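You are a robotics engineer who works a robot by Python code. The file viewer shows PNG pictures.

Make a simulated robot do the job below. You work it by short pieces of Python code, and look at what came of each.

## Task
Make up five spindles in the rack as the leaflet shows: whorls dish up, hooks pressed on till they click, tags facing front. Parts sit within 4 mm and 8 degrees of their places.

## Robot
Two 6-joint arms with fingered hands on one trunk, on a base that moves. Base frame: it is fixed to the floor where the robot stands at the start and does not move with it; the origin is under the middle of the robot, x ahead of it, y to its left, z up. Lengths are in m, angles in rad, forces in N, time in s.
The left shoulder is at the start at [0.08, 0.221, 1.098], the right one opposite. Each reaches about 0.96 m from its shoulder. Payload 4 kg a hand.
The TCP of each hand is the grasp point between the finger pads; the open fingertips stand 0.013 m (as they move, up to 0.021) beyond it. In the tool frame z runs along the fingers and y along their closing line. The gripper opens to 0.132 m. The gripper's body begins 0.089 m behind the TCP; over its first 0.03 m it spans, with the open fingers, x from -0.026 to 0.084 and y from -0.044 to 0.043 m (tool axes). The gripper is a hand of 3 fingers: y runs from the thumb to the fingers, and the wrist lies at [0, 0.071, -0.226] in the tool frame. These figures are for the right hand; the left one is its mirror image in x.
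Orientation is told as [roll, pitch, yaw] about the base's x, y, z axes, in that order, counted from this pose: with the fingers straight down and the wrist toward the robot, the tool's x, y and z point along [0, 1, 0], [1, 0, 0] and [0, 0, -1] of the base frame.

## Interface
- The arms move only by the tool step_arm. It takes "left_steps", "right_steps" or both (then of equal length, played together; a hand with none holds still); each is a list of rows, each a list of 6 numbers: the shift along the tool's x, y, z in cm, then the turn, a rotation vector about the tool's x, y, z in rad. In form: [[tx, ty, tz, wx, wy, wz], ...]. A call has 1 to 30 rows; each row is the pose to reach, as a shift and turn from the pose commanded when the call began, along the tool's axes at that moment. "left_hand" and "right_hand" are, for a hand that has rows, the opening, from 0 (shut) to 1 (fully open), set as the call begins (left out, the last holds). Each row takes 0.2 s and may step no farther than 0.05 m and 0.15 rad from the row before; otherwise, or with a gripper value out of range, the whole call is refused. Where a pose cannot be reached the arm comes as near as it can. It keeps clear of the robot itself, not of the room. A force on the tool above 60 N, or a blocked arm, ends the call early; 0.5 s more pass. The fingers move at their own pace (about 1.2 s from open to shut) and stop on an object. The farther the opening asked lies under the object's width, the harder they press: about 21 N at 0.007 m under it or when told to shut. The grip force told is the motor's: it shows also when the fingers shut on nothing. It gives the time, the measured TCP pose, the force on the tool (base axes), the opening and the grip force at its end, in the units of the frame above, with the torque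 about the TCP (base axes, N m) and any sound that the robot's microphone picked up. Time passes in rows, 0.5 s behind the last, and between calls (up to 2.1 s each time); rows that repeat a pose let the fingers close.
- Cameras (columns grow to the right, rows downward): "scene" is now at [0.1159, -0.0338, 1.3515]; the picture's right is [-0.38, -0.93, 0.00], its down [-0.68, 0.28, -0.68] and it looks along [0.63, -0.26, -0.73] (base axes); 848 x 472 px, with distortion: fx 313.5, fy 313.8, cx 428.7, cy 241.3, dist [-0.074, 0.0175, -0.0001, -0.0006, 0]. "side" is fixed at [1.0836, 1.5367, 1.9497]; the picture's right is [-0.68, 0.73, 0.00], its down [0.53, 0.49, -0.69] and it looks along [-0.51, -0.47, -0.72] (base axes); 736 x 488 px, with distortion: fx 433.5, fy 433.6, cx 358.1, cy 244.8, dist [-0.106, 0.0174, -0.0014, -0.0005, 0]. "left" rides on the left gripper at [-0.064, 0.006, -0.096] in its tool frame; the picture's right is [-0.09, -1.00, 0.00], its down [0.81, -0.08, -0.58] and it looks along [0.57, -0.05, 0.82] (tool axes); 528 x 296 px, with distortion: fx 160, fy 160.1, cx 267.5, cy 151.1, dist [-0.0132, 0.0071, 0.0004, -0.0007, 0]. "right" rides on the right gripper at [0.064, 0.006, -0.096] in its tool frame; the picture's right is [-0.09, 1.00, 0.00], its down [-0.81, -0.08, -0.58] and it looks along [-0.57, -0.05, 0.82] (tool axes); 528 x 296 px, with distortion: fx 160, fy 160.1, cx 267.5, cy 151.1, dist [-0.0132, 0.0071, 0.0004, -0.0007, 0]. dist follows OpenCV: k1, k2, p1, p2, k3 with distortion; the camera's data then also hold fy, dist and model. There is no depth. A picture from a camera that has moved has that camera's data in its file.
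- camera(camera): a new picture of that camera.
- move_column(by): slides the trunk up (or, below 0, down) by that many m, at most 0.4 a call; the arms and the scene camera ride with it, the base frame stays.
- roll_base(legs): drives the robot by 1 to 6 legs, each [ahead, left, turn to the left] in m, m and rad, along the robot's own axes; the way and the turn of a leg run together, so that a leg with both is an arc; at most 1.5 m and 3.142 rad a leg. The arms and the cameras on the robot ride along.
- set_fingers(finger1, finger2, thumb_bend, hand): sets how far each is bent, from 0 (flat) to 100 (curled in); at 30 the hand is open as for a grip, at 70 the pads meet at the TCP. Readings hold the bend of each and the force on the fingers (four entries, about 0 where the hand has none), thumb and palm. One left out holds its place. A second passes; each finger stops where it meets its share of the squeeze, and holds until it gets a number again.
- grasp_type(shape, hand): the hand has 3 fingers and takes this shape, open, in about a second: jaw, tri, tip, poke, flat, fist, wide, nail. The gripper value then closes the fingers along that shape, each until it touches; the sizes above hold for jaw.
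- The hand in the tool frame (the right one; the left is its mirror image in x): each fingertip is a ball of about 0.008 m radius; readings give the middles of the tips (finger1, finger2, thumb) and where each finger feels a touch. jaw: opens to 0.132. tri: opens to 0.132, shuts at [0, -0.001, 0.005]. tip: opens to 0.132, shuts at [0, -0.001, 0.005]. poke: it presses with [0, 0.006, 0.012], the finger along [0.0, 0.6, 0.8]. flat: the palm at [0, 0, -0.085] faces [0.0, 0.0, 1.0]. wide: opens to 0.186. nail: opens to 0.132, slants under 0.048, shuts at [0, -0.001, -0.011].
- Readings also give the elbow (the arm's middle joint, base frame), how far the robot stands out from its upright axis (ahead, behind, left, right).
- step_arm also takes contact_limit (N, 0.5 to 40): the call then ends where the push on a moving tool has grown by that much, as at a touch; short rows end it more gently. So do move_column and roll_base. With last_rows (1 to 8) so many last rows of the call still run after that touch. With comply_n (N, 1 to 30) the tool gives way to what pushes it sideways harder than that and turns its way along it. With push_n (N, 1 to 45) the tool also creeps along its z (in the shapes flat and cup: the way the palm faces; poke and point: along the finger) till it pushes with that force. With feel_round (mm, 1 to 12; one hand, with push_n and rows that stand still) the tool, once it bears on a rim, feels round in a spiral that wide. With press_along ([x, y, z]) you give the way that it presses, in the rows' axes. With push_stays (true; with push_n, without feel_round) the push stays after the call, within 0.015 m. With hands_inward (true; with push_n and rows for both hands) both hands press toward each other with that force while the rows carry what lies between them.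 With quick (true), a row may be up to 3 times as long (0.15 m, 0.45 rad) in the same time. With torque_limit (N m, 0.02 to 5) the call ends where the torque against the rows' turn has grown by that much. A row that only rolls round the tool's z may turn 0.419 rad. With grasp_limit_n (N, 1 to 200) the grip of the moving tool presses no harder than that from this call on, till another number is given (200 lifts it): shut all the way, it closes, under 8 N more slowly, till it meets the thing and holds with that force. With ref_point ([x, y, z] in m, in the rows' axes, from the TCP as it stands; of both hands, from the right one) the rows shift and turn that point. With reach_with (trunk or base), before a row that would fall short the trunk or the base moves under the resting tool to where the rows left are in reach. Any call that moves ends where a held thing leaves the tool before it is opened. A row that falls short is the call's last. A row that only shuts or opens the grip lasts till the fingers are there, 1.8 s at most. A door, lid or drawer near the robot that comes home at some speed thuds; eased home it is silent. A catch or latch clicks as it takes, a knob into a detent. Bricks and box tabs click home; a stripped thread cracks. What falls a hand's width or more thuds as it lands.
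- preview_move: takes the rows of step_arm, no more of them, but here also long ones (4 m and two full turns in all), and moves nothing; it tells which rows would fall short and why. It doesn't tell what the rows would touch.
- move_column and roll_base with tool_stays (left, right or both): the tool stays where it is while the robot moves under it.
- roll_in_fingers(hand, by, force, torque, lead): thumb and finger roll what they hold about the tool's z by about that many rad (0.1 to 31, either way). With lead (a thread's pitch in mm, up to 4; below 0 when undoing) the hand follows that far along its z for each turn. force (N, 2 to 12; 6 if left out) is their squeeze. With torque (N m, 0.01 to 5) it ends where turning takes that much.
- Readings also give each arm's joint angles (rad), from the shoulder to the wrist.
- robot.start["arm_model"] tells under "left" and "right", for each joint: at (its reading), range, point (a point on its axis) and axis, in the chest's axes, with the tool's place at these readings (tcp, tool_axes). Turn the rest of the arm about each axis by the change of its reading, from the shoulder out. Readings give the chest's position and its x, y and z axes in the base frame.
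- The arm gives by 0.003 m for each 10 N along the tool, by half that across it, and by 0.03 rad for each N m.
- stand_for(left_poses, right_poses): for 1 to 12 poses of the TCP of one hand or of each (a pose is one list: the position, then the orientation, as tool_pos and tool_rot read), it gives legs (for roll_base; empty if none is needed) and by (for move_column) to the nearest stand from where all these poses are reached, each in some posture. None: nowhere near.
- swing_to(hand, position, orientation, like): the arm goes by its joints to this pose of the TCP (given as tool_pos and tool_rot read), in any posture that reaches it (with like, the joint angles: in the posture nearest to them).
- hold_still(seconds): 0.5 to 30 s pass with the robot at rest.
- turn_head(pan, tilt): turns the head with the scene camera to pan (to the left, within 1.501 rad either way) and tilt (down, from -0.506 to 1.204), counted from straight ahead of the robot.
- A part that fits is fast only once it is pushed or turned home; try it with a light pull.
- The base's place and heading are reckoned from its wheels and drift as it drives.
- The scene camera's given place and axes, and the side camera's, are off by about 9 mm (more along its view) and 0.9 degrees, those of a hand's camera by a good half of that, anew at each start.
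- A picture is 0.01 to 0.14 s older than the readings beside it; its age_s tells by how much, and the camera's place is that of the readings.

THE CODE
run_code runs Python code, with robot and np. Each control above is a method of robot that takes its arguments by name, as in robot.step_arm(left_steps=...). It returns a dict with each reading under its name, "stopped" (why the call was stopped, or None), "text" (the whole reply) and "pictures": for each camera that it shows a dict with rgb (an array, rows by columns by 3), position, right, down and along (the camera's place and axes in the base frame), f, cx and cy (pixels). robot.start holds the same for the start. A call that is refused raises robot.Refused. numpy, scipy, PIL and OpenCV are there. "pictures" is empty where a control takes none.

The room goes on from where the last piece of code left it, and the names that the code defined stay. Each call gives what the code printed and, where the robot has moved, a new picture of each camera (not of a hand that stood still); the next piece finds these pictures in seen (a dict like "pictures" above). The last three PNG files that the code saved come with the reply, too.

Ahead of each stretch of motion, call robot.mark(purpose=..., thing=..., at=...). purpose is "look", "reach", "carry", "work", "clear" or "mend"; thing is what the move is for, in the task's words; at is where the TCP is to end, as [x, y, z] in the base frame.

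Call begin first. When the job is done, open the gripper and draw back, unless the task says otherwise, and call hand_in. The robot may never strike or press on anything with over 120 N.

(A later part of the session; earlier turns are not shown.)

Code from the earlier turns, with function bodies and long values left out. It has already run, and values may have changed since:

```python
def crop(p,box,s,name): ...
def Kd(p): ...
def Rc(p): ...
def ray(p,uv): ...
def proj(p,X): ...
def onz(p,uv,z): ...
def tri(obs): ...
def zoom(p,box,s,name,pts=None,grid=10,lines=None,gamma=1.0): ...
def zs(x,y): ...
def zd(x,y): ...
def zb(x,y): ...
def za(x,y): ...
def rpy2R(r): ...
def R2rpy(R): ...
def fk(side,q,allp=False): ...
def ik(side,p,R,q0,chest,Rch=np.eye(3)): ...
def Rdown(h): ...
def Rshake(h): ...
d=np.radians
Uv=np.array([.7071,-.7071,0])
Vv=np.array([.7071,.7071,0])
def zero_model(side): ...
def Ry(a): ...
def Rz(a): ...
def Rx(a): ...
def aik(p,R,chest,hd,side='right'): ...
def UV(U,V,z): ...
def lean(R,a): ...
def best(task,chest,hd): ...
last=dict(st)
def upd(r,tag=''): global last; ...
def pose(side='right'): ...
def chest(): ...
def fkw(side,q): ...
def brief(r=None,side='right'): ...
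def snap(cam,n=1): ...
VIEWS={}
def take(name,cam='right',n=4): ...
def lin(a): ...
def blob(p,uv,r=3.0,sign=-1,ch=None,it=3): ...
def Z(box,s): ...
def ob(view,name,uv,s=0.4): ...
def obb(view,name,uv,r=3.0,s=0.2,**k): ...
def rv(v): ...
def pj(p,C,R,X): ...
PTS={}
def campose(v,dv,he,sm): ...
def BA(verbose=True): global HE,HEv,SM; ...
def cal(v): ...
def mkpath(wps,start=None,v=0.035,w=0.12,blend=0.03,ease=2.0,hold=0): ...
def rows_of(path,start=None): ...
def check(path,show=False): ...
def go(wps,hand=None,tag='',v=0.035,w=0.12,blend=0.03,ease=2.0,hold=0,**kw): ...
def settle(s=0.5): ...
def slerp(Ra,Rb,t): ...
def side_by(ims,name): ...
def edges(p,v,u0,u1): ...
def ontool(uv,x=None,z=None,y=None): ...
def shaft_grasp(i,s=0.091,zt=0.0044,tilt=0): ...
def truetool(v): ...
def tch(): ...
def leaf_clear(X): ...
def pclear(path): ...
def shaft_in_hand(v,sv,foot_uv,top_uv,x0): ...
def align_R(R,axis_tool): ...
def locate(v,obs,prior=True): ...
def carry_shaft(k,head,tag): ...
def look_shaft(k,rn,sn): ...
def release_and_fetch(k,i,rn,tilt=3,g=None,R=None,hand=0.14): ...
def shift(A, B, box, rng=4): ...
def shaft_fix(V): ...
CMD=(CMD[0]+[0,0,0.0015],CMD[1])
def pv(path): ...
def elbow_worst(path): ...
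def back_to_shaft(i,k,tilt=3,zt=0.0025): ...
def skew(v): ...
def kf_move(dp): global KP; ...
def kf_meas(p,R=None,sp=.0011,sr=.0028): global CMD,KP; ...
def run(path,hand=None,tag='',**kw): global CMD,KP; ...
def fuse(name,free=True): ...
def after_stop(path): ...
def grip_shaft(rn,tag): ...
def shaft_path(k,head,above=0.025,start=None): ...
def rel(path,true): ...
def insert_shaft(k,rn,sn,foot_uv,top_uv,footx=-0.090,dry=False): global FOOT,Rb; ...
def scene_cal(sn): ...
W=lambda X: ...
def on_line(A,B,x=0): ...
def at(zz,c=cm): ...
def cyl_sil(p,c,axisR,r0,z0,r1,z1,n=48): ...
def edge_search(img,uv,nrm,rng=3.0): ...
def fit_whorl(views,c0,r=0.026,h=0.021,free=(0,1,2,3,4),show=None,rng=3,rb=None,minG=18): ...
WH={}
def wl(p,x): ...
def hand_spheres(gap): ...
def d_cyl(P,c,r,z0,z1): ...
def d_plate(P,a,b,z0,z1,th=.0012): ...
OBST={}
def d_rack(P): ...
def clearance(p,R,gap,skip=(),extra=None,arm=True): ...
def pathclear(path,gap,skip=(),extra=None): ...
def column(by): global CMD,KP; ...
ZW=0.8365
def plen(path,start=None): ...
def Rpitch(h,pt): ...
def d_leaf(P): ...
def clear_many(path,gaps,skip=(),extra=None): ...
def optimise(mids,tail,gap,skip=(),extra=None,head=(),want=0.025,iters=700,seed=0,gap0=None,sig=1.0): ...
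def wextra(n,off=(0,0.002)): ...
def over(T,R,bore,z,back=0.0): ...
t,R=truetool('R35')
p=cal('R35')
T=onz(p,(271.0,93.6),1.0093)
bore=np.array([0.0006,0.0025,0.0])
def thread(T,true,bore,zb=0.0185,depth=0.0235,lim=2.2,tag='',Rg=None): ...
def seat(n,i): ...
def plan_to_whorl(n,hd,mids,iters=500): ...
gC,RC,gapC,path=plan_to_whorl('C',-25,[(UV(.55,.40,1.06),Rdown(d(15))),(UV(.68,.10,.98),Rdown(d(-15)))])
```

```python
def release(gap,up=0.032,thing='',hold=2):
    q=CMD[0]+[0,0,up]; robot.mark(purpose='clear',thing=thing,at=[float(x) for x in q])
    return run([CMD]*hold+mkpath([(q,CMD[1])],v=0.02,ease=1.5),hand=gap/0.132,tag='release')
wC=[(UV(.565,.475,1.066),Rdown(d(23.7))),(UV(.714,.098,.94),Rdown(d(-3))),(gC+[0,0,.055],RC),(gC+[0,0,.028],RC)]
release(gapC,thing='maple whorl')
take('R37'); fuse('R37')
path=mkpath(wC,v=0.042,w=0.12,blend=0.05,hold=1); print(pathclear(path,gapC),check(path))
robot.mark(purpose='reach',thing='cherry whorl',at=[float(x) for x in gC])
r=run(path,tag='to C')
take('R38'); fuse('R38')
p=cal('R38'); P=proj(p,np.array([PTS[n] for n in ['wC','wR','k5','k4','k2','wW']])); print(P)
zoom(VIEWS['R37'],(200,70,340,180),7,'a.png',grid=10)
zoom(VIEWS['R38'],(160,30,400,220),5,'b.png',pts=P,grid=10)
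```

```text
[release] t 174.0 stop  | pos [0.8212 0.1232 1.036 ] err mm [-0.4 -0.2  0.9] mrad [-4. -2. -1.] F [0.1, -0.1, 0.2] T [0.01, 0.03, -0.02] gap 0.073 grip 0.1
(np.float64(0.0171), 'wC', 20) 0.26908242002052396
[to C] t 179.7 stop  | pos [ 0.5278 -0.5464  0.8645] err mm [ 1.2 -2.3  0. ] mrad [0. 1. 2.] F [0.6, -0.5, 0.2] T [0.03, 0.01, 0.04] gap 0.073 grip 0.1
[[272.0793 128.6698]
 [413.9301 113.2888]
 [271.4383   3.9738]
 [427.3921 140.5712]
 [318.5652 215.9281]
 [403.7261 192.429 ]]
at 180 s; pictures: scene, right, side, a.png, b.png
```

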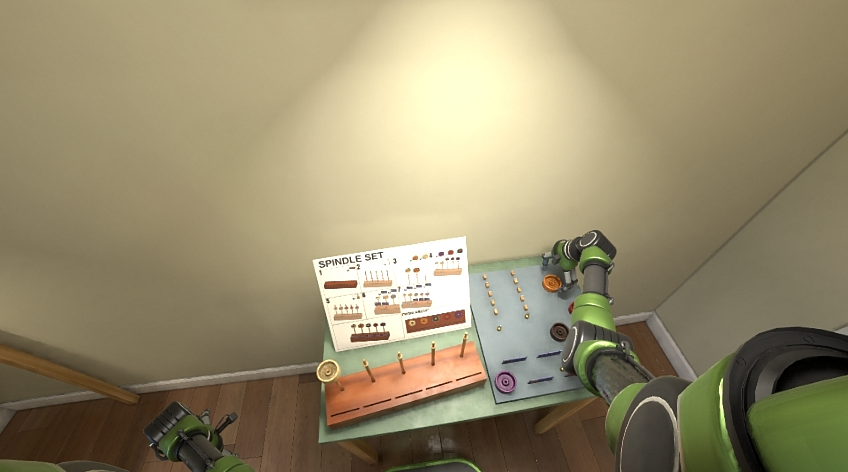

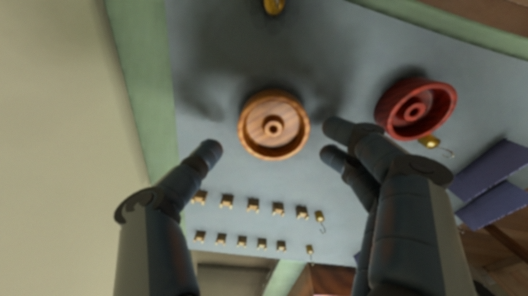

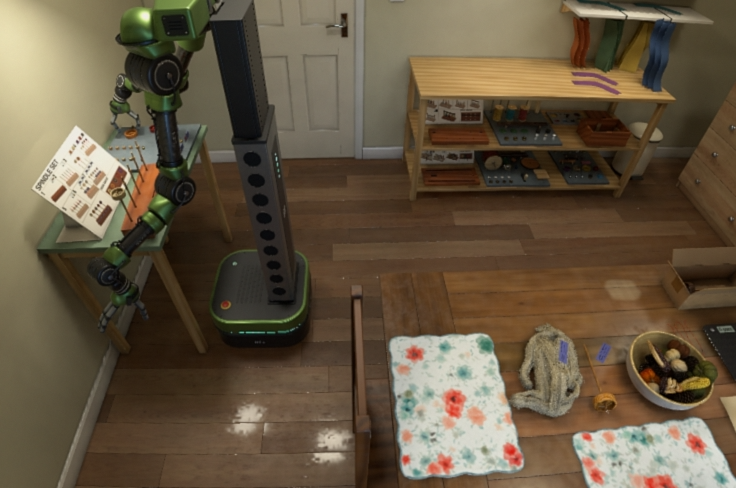

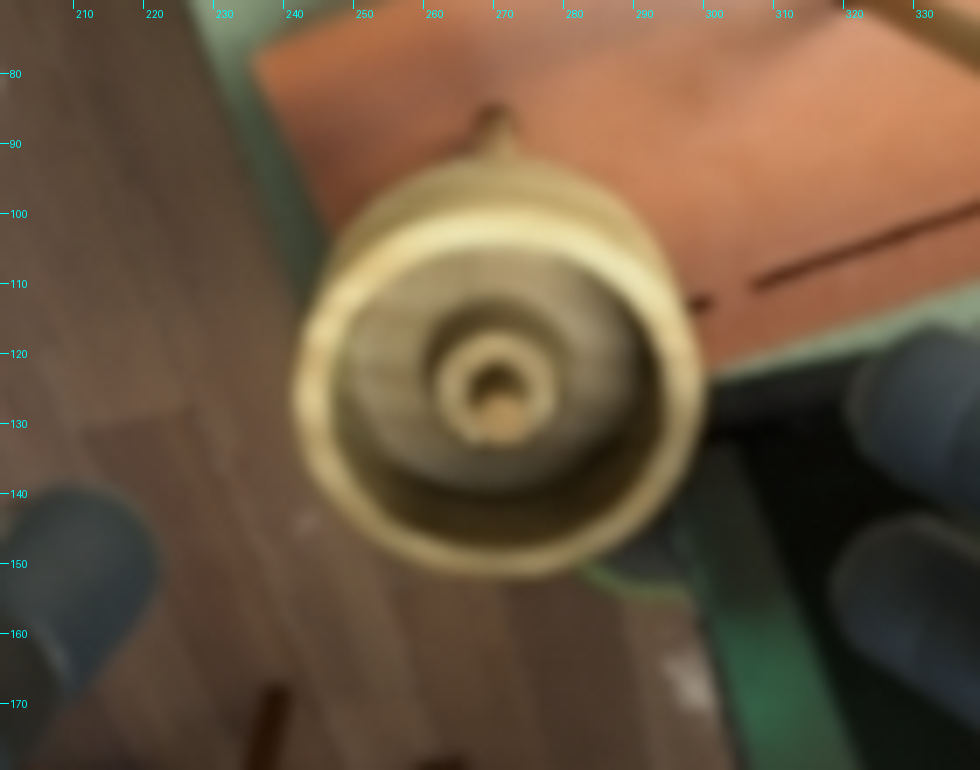

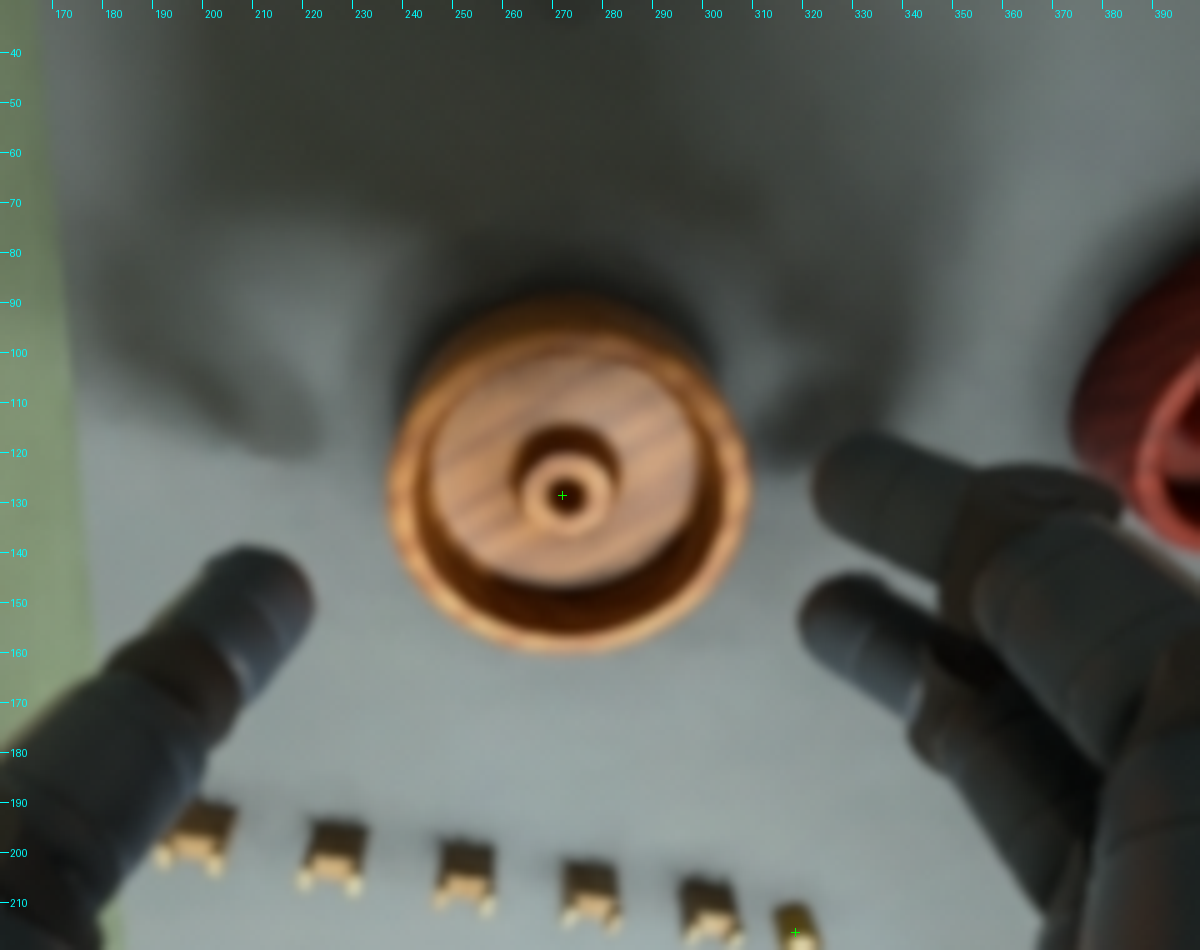

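```python
VN=[38]
def look(free=True,cam='right'):
    VN[0]+=1; n=('R' if cam=='right' else 'S')+str(VN[0]); take(n,cam)
    if cam=='right': fuse(n,free)
    return n
def grab_whorl(n,hv,uv0,R):
    uv=blob(VIEWS[hv],uv0,r=5); X=onz(cal(hv),uv,0.8335); print('bore',uv,X,WH[n][:2])
    g=np.r_[X[:2],ZW]-R@np.array([0,0.002,0])
    go([(g,R)],v=0.012,ease=1.5,hold=1,tag='down '+n)
    run([CMD]*7,hand=0.0,grasp_limit_n=10,tag='close '+n); tch()
    v=look(False); uv=blob(VIEWS[v],(273,146.5),r=6); print(v,uv,ontool(uv,z=0.003))
    zoom(VIEWS[v],(200,90,340,200),6,'a.png',grid=10,pts=[uv]); OBST.pop('w'+n,None); return v
v=grab_whorl('C','R38',(272.8,128.8),RC)
def plan_carry(n,i,hd,mids,iters=500):
    R=Rdown(d(hd)); A=over(PTS['T%d'%i],R,bore,1.041,WH[n][2]+0.0045); gap=last['right_finger_gap']
    w=optimise(mids,[(A,R)],gap,extra=wextra(n),head=[(CMD[0]+[0,0,0.04],CMD[1])],want=0.025,iters=iters)
    for a in w: print(np.round([a[0]@Uv,a[0]@Vv,a[0][2]],3),np.round(np.degrees(R2rpy(a[1])),1))
    path=mkpath(w,v=0.04,w=0.12,blend=0.05,hold=1)
    print(len(path),check(path),pathclear(path[2:],gap,extra=wextra(n)),elbow_worst(path),pv(path))
    return R,path
R2_,path=plan_carry('C',2,28,[(UV(.62,.22,1.02),Rdown(d(0))),(UV(.52,.42,1.065),Rdown(d(18)))])
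```

```text
bore [272.9516 128.8595] [ 0.5242 -0.5438  0.8335] [ 0.5248 -0.5433]
[down C] t 180.8 stop  | pos [ 0.526  -0.5449  0.836 ] err mm [-0.  -0.3 -0.5] mrad [2. 0. 2.] F [-0.2, 0.1, 0.9] T [-0.01, -0.02, 0.03] gap 0.073 grip 0.1
[close C] t 183.0 stop  | pos [ 0.5262 -0.5447  0.8358] err mm [ 0.1 -0.1 -0.5] mrad [2. 0. 2.] F [-0.3, 0.1, 0.5] T [0.02, 0.01, -0.04] gap 0.0529 grip 9.6
touch [[0.0095, 0.0294, 0.0055], [-0.0085, 0.0287, 0.0047], [0.0016, -0.0291, 0.0037]] tips [[0.012, 0.0352, 0.0047], [-0.0118, 0.0341, 0.0048], [0.0, -0.0348, 0.0036]] ff [5.4, 5.2, 0.0, 0.2, 10.6, 0.0] gap 0.0529 grip 9.6
R39 [271.5937 146.1588] [0.0009 0.0015 0.003 ]
cost 0.894 len 0.894
[ 0.757 -0.013  0.876] [ -0.  -0. 155.]
[0.626 0.277 1.03 ] [  0.9   0.8 174.3]
[0.546 0.44  1.07 ] [  -0.3   -0.3 -164.4]
[0.477 0.599 1.041] [   0.    0. -152.]
22 0.20539418682805843 (np.float64(0.0121), 'S2', 18) -0.15117069520851173 every row is in reach
at 183 s; pictures: scene, right, side, a.png
```

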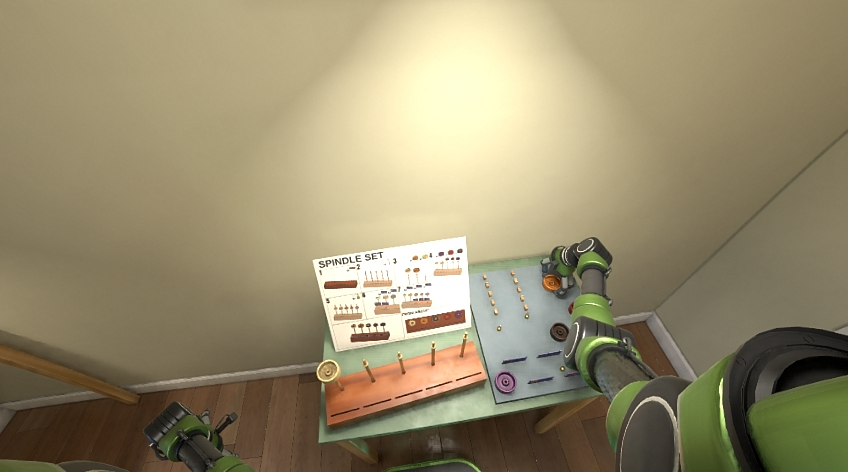

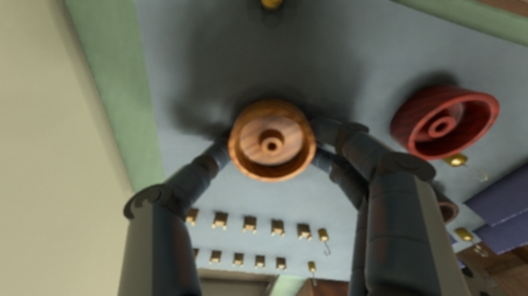

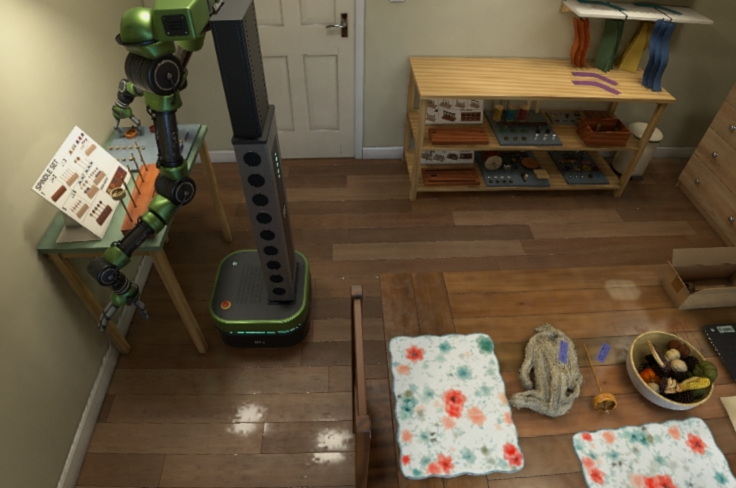

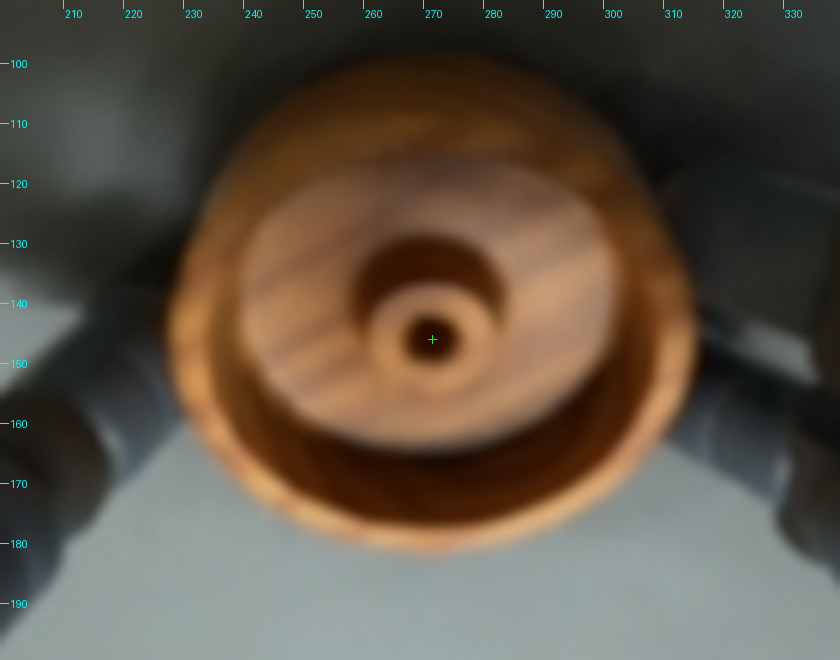

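```python
def carry_look(n,i,R,path,thing):
    robot.mark(purpose='carry',thing=thing,at=[float(x) for x in over(PTS['T%d'%i],R,bore,1.003)])
    run(path,tag='carry '+n); tch(); v=look(); p=cal(v)
    names=[k for k in PTS if k[0] in 'Thlr']; P=proj(p,np.array([PTS[k] for k in names])); print(v,{k:np.round(q,1).tolist() for k,q in zip(names,P) if 0<q[0]<528 and 0<q[1]<130})
    c=proj(p,PTS['T%d'%i]).astype(int); ims=[zoom(VIEWS[v],(c[0]-16,c[1]-36,c[0]+16,c[1]+10),18,None,pts=P,grid=5)]
    if i<5:
        c=proj(p,PTS['T%d'%(i+1)]).astype(int); ims.append(zoom(VIEWS[v],(c[0]-25,c[1]-20,c[0]+15,c[1]+20),18,None,pts=P,grid=5))
    side_by(ims,'a.png'); zoom(VIEWS[v],(130,10,420,190),5,'b.png',pts=P,grid=10)
    uv=blob(VIEWS[v],(272,146.5),r=6); print('bore',uv,ontool(uv,z=0.003)); return v
print(clearance(over(PTS['T2'],R2_,bore,1.003),R2_,0.07,skip=('S2',)))
v=carry_look('C',2,R2_,path,'cherry whorl')
```

```text
(np.float64(0.009233616353801207), 'wM')
[carry C] t 188.5 stop  | pos [0.7604 0.0849 1.0424] err mm [-0.3 -1.4  1.4] mrad [2. 3. 4.] F [-0.5, 0.1, 0.5] T [0.0, 0.01, -0.02] gap 0.0526 grip 10.1
touch [[0.0108, 0.0291, 0.0048], [-0.0095, 0.0287, 0.0049], [0.0015, -0.0298, 0.0038]] tips [[0.012, 0.0352, 0.0047], [-0.0118, 0.0341, 0.0048], [0.0, -0.0348, 0.0036]] ff [5.4, 5.0, 0.0, 0.1, 10.0, 0.0] gap 0.0526 grip 10.1
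R40 {'h1': [227.2, 93.0], 'h2': [269.6, 64.9], 'h3': [321.2, 30.8], 'rBL': [192.3, 89.9], 'l1L': [231.4, 129.8], 'l1R': [263.7, 111.2], 'l2L': [268.5, 108.6], 'l2R': [306.7, 86.8], 'l3L': [312.2, 83.5], 'l3R': [358.1, 57.1], 'l4L': [364.7, 53.4], 'l4R': [421.6, 20.8], 'l5L': [429.6, 16.1], 'T2': [268.5, 87.7], 'T3': [384.2, 25.4]}
bore [271.2122 145.5934] [0.0014 0.0012 0.003 ]
at 188 s; pictures: scene, right, side, a.png, b.png
```

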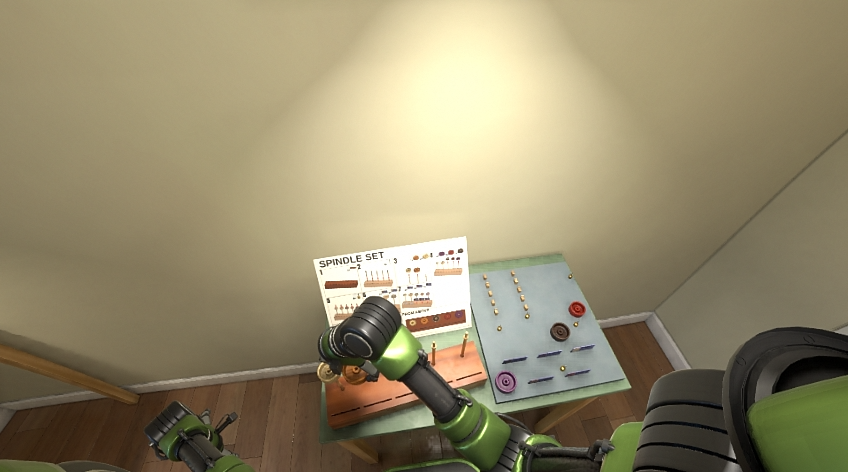

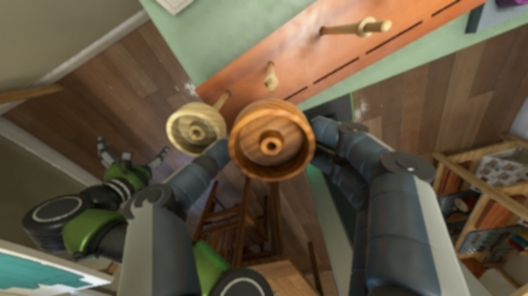

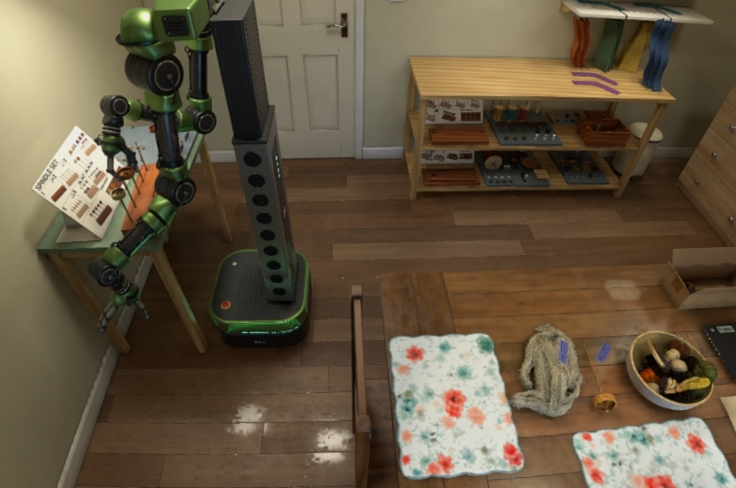

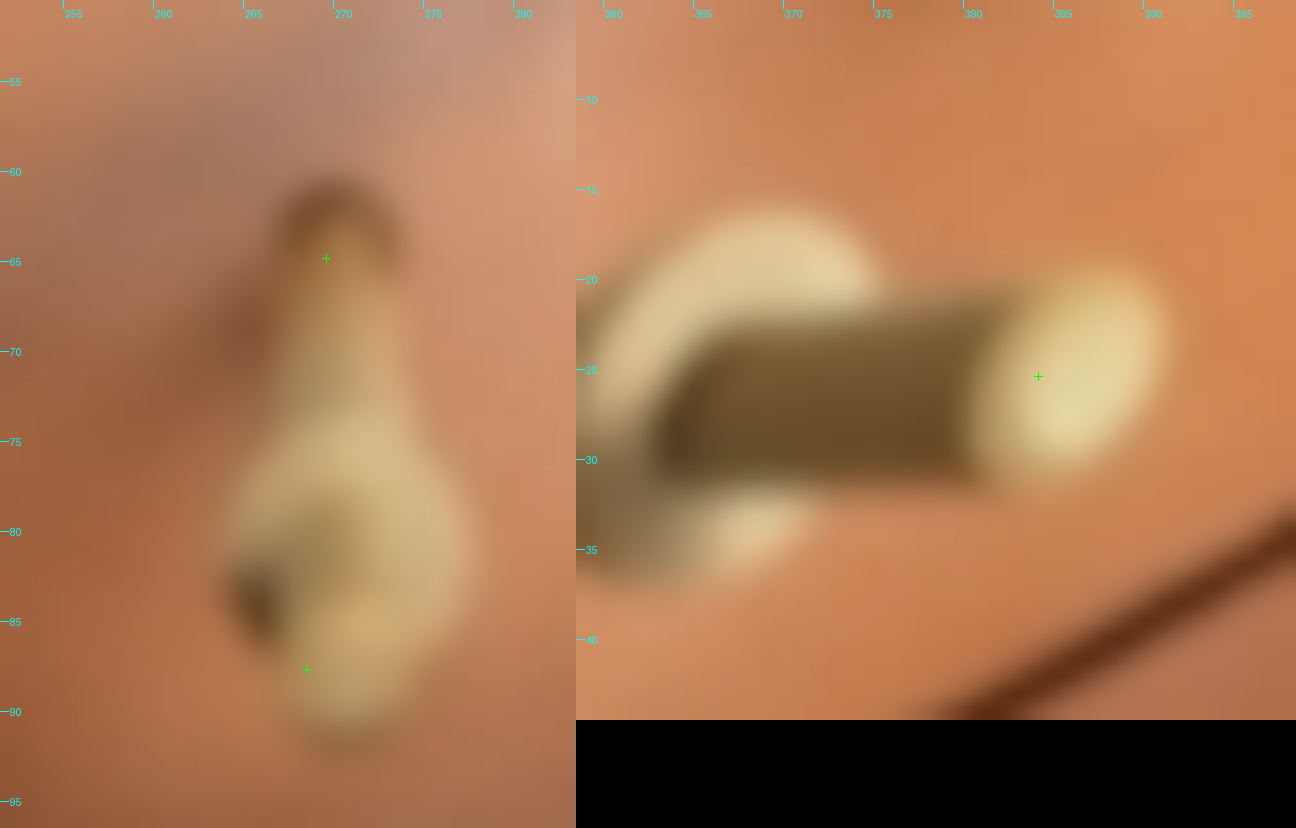

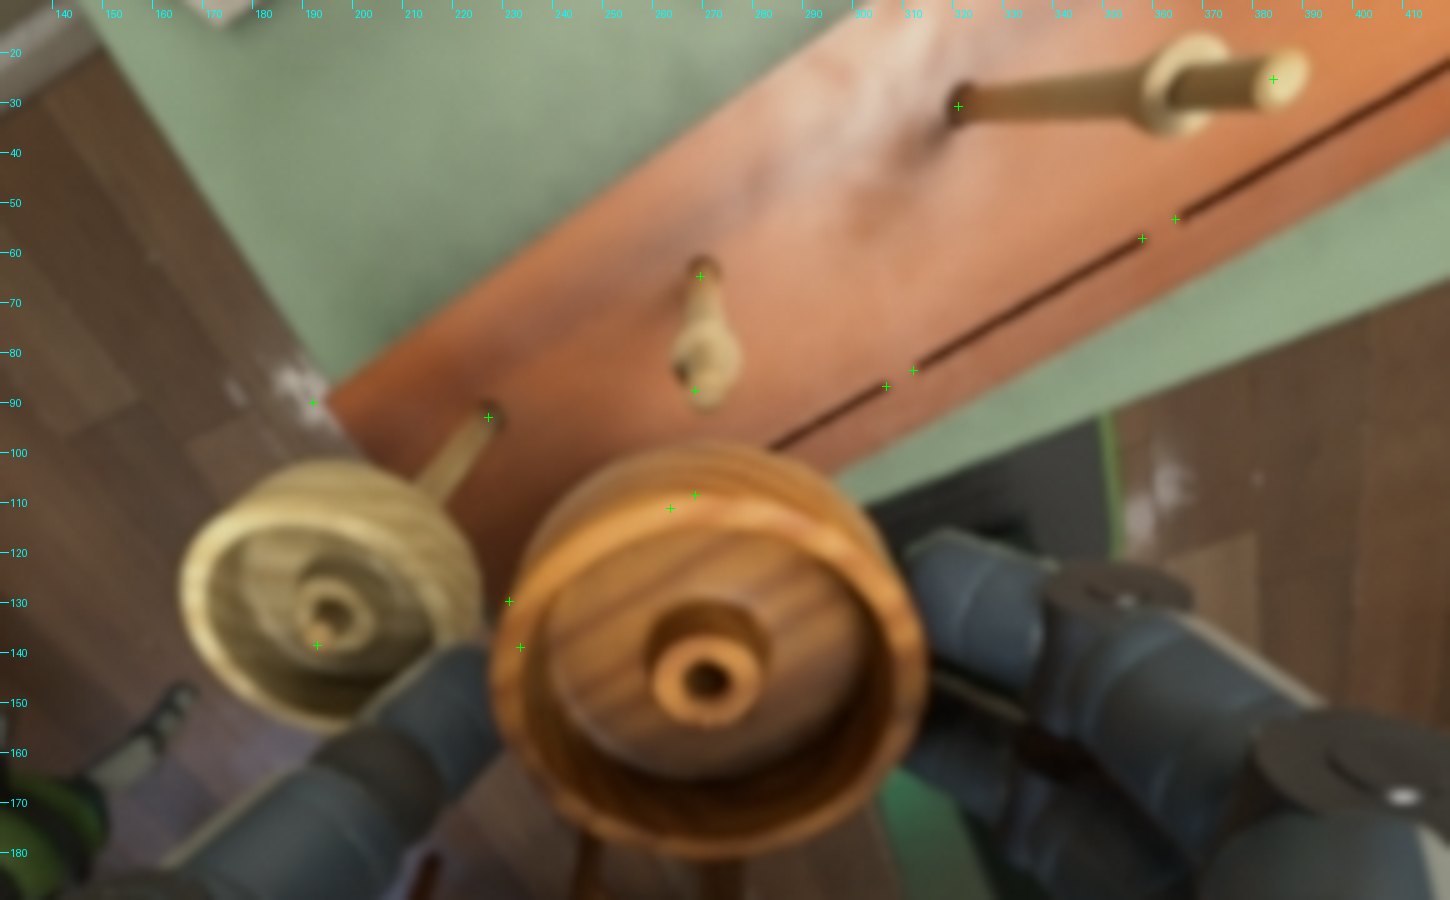

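```python
locate(v,{'T2':((271.1,87.8),0.5),'T3':((387.2,25.2),0.8),'h2':((270.3,64.3),0.6),'h1':((227.9,92.8),0.7),'h3':((322.5,30.3),0.8),'l2R':((307.1,86.4),0.7),'l3L':((312.9,83.0),0.7),'l3R':((358.8,56.5),0.7),'l4L':((365.7,52.8),0.7)})
t,R=truetool(v); T=onz(cal(v),(271.1,87.8),1.0091); print(T,PTS['T2'],'tip in tool',R.T@(T-t))
r=thread(T,(t,R),np.array([0.0012,0.0012,0]),tag='C')
v=look(False); zoom(VIEWS[v],(200,90,340,200),6,'a.png',grid=10)
```

```text
res [[-0.4, -0.3], [-0.2, -0.2], [0.3, 0.3], [0.1, 0.0], [-0.2, 0.1], [0.5, 0.2], [0.2, 0.3], [0.3, 0.3], [0.1, 0.3]] true-cmd mm [ 1.5  0.8 -0.1] mrad [ 0.8  1.8 -0.2]
[0.7744 0.0547 1.0091] [0.7748 0.0546 1.0091] tip in tool [0.0345 0.0042 0.032 ]
[C over] t 189.8 stop  | pos [0.7732 0.0542 1.0314] err mm [-0.3 -1.3  0.7] mrad [3. 4. 3.] F [0.6, -0.9, -0.6] T [-0.02, 0.01, 0.0] gap 0.0526 grip 10.0
[C down] t 192.9 stop stopped in row 12 (right hand): the force on the tool change | pos [0.773  0.0548 1.0027] err mm [-0.4 -0.5  2.3] mrad [1. 2. 3.] F [0.4, 0.1, 0.1] T [-0.01, 0.02, 0.01] gap 0.0526 grip 10.2
  went 25.2 mm past the tip
touch [[0.0095, 0.029, 0.0046], [-0.0089, 0.0282, 0.0055], [0.0005, -0.0294, 0.0044]] tips [[0.012, 0.0352, 0.0047], [-0.0118, 0.0341, 0.0048], [0.0, -0.0348, 0.0036]] ff [5.5, 5.2, 0.0, 0.0, 10.5, 0.0] gap 0.0526 grip 10.2
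at 193 s; pictures: scene, right, side, a.png
```

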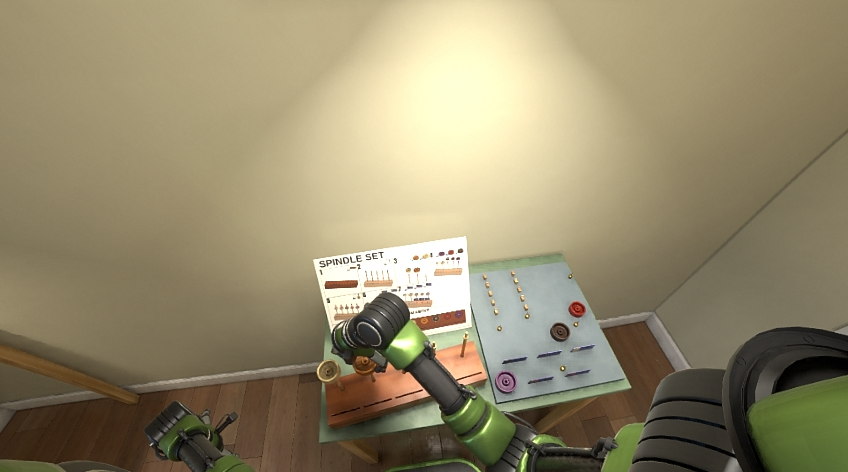

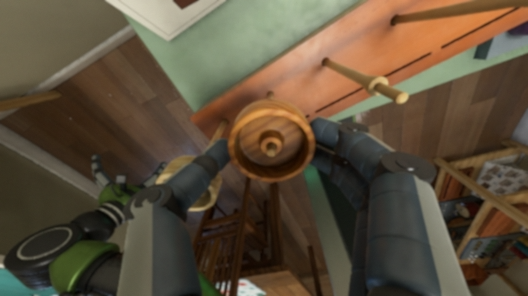

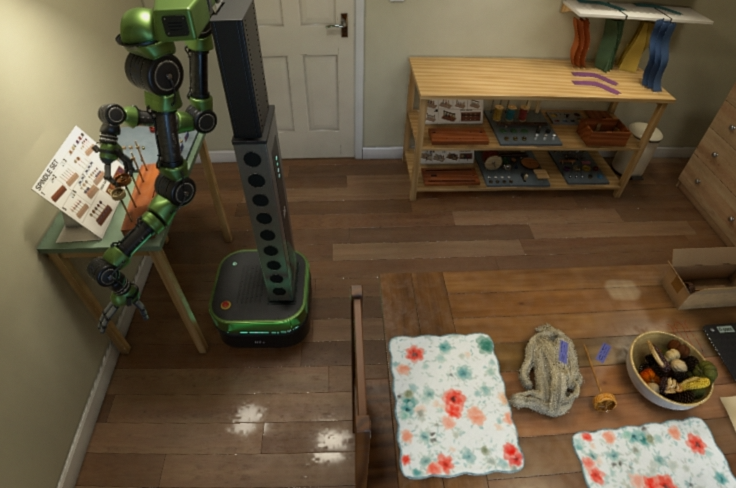

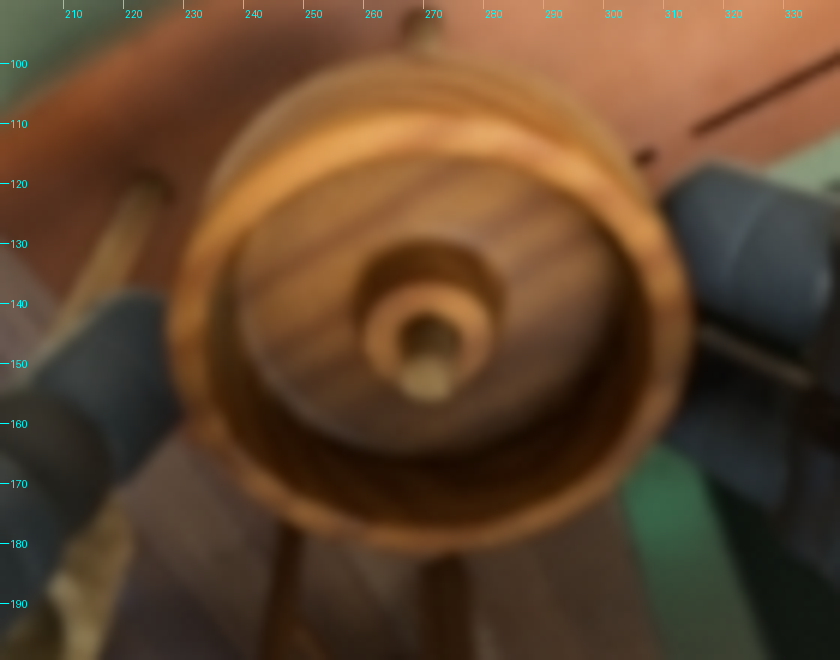

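```python
seat('C',2)
def plan_to_whorl(n,hd,mids,iters=500):
    R=Rdown(d(hd)); g=np.r_[WH[n][:2],ZW]-R@np.array([0,0.002,0]); gap=round(2*WH[n][2]+0.014,3)
    w=optimise(mids,[(g+[0,0,0.055],R),(g+[0,0,0.028],R)],gap,head=[(CMD[0]+[0,0,0.032],CMD[1])],want=0.025,iters=iters)
    for a in w: print(np.round([a[0]@Uv,a[0]@Vv,a[0][2]],3),np.round(np.degrees(R2rpy(a[1])),1))
    path=mkpath(w[1:],start=w[0],v=0.042,w=0.12,blend=0.05,hold=1)
    print(len(path),check(path),pathclear(path,gap),'release clear',clearance(*CMD,gap,skip=[k for k in OBST if k[0]=='w' and np.linalg.norm(OBST[k][1]-CMD[0][:2])<.01] if False else ()),'grasp clear',clearance(g,R,gap,skip=('w'+n,)),elbow_worst(path+[(g,R)]))
    return g,R,gap,w[1:]
g,Rg,gap,w=plan_to_whorl('W',15,[(UV(.55,.36,1.06),Rdown(d(20))),(UV(.58,.12,.95),Rdown(d(15)))])
```

```text
cost 0.931 len 0.688
[0.508 0.586 1.035] [  -0.1   -0.  -152. ]
[0.547 0.38  1.043] [  -0.2   -0.1 -161.4]
[0.583 0.121 0.935] [  -0.2    0.  -164.1]
[0.585 0.028 0.892] [   0.    0. -165.]
[0.585 0.028 0.864] [   0.    0. -165.]
18 0.16541561940167493 (np.float64(0.0143), 'S3', 1) release clear (np.float64(-0.00034183275445538036), 'wC') grasp clear (np.float64(0.013132122372499661), 'tM') -0.15983270310478098
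at 193 s; pictures: none, as the robot has not moved
```

```python
def to_whorl(n,g,gap,w,prev,thing):
    release(gap,up=0.036,thing=prev); v0=look()
    path=mkpath(w,v=0.042,w=0.12,blend=0.05,hold=1); print(pathclear(path,gap),check(path))
    robot.mark(purpose='reach',thing=thing,at=[float(x) for x in g])
    run(path,tag='to '+n); v=look()
    P=proj(cal(v),PTS['w'+n]); print(v,P)
    side_by([zoom(VIEWS[v0],(200,70,340,180),5,None,grid=10),zoom(VIEWS[v],(200,70,340,180),5,None,pts=P,grid=10)],'b.png'); return v,P
w[0]=(w[0][0]+[0,0,.008],w[0][1])
v,P=to_whorl('W',g,gap,w,'cherry whorl','walnut whorl')
```

```text
[release] t 195.3 stop  | pos [0.7727 0.0555 1.0387] err mm [-0.7  0.2  0. ] mrad [1. 2. 3.] F [-0.4, -0.7, -0.5] T [-0.01, 0.0, 0.01] gap 0.0661 grip 0.1
(np.float64(0.0171), 'wW', 16) 0.16482194055727972
[to W] t 199.8 stop  | pos [ 0.4324 -0.393   0.8652] err mm [-1.5  0.7  0.7] mrad [-3.  0.  1.] F [-0.3, 0.0, -0.5] T [-0.02, 0.02, 0.01] gap 0.0661 grip 0.1
R43 [271.7584 128.5822]
at 200 s; pictures: scene, right, side, b.png
```

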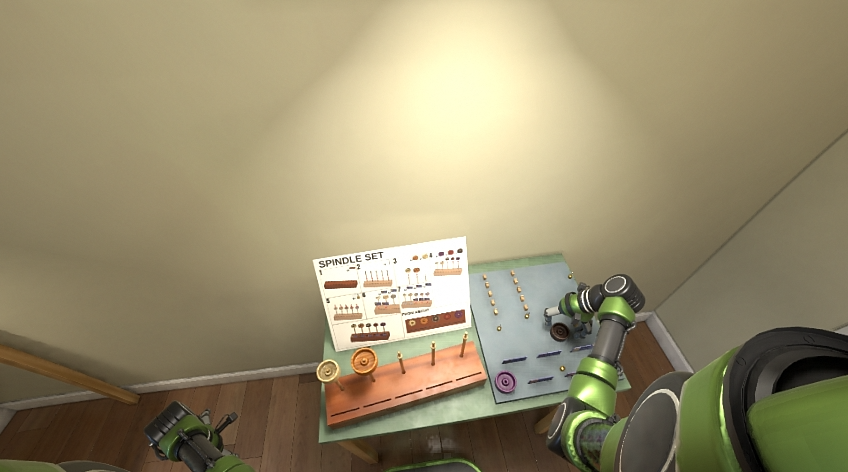

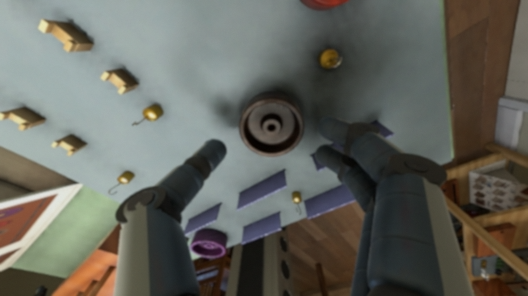

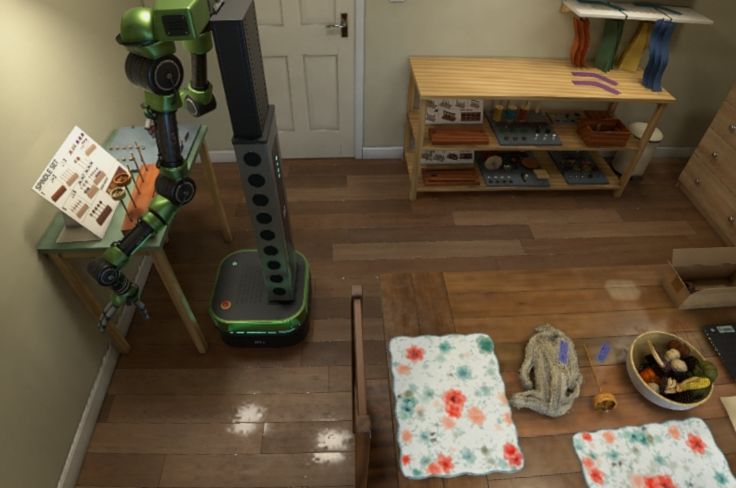

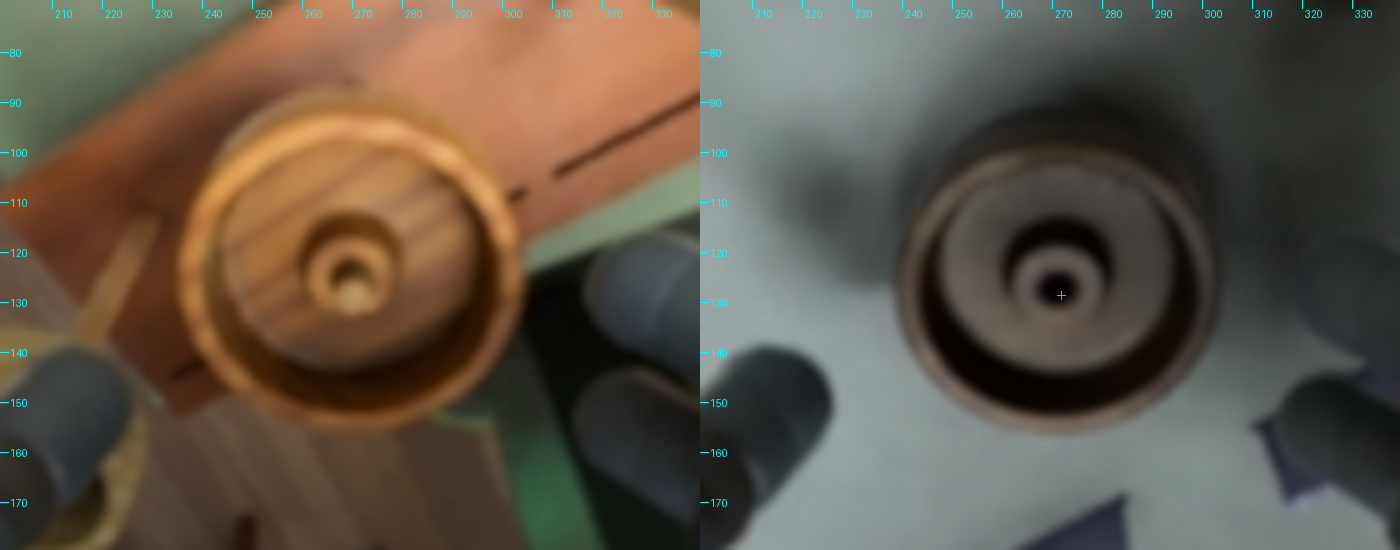

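```python
v=grab_whorl('W',v,(271,127.4),Rg)
R3_,path=plan_carry('W',3,20,[(UV(.54,.22,1.01),Rdown(d(16))),(UV(.51,.38,1.06),Rdown(d(18)))])
print(clearance(over(PTS['T3'],R3_,bore,1.003),R3_,0.06,skip=('S3',)))
```

```text
bore [270.97   127.3002] [ 0.4326 -0.3957  0.8335] [ 0.432  -0.3943]
[down W] t 201.1 stop  | pos [ 0.4328 -0.3954  0.8369] err mm [-1.7 -0.3  0.4] mrad [-3.  0.  1.] F [-0.1, 0.0, 0.0] T [0.0, -0.01, -0.02] gap 0.0661 grip 0.0
[close W] t 203.4 stop  | pos [ 0.4327 -0.3955  0.837 ] err mm [-1.6 -0.3  0.4] mrad [-3.  0.  1.] F [0.6, -0.5, -0.1] T [-0.01, 0.02, -0.01] gap 0.0484 grip 9.9
touch [[0.01, 0.0269, 0.0056], [-0.0094, 0.0273, 0.0049], [-0.0002, -0.026, 0.0043]] tips [[0.0129, 0.0323, 0.0043], [-0.0116, 0.0332, 0.0052], [-0.001, -0.0319, 0.0044]] ff [4.9, 5.0, 0.0, 0.0, 9.8, 0.0] gap 0.0484 grip 9.9
R44 [272.4789 147.7314] [-0.0005  0.002   0.003 ]
cost 0.609 len 0.609
[0.587 0.028 0.877] [   0.   -0. -165.]
[0.534 0.268 1.035] [  -0.2    0.  -163.9]
[0.517 0.351 1.064] [   0.    -0.  -160.6]
[0.489 0.521 1.041] [   0.    0. -160.]
18 0.12513486518785033 (np.float64(0.0135), 'S3', 14) -0.15983167786543212 every row is in reach
(np.float64(0.007632838716371434), 'wC')
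at 203 s; pictures: scene, right, side, a.png
```

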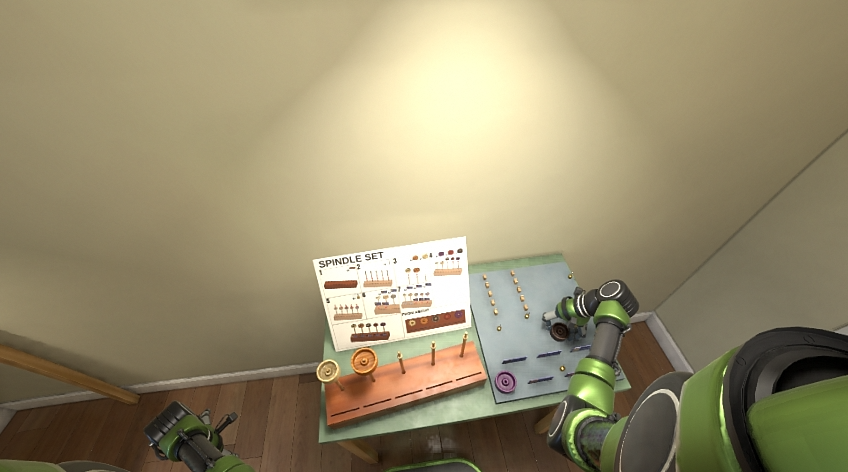

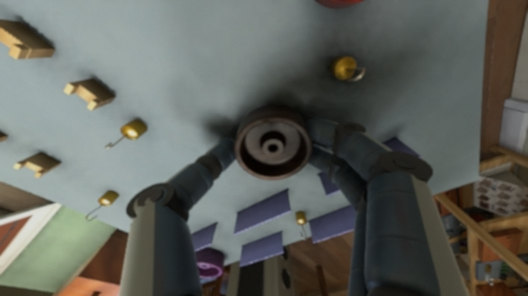

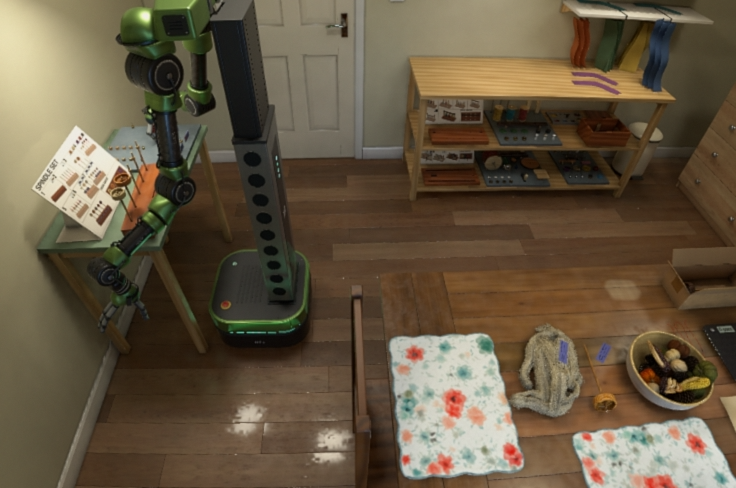

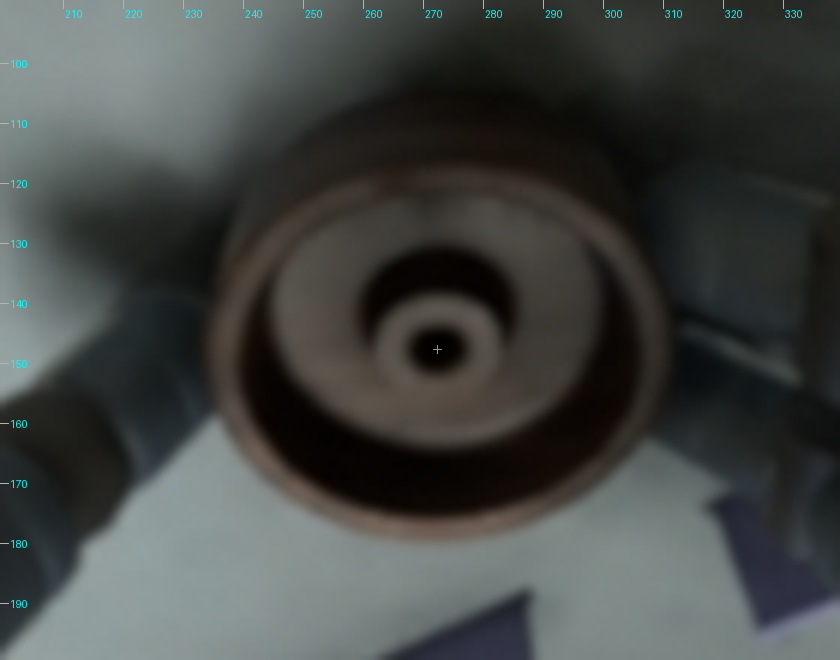

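```python
v=carry_look('W',3,R3_,path,'walnut whorl')
```

```text
[carry W] t 208.0 stop  | pos [0.7151 0.0229 1.0397] err mm [ 0.8  0.2 -1.3] mrad [1. 0. 2.] F [-0.6, 0.4, -1.0] T [0.02, -0.01, 0.01] gap 0.0476 grip 10.2
touch [[0.0095, 0.026, 0.0047], [-0.009, 0.0265, 0.0054], [0.0001, -0.0271, 0.0043]] tips [[0.0129, 0.0323, 0.0043], [-0.0124, 0.0325, 0.0051], [-0.0007, -0.0333, 0.0034]] ff [4.6, 4.7, 0.0, 0.0, 9.2, 0.1] gap 0.0476 grip 10.2
R45 {'h1': [200.4, 125.4], 'h2': [230.9, 97.9], 'h3': [268.8, 63.7], 'h4': [317.1, 20.4], 'rBL': [170.6, 126.8], 'l2R': [269.0, 110.9], 'l3L': [273.2, 107.5], 'l3R': [309.3, 79.7], 'l4L': [314.6, 75.8], 'l4R': [360.0, 41.1], 'l5L': [366.4, 36.2], 'T3': [269.4, 91.7]}
bore [272.2161 146.9065] [0.0002 0.0019 0.003 ]
at 208 s; pictures: scene, right, side, a.png, b.png
```

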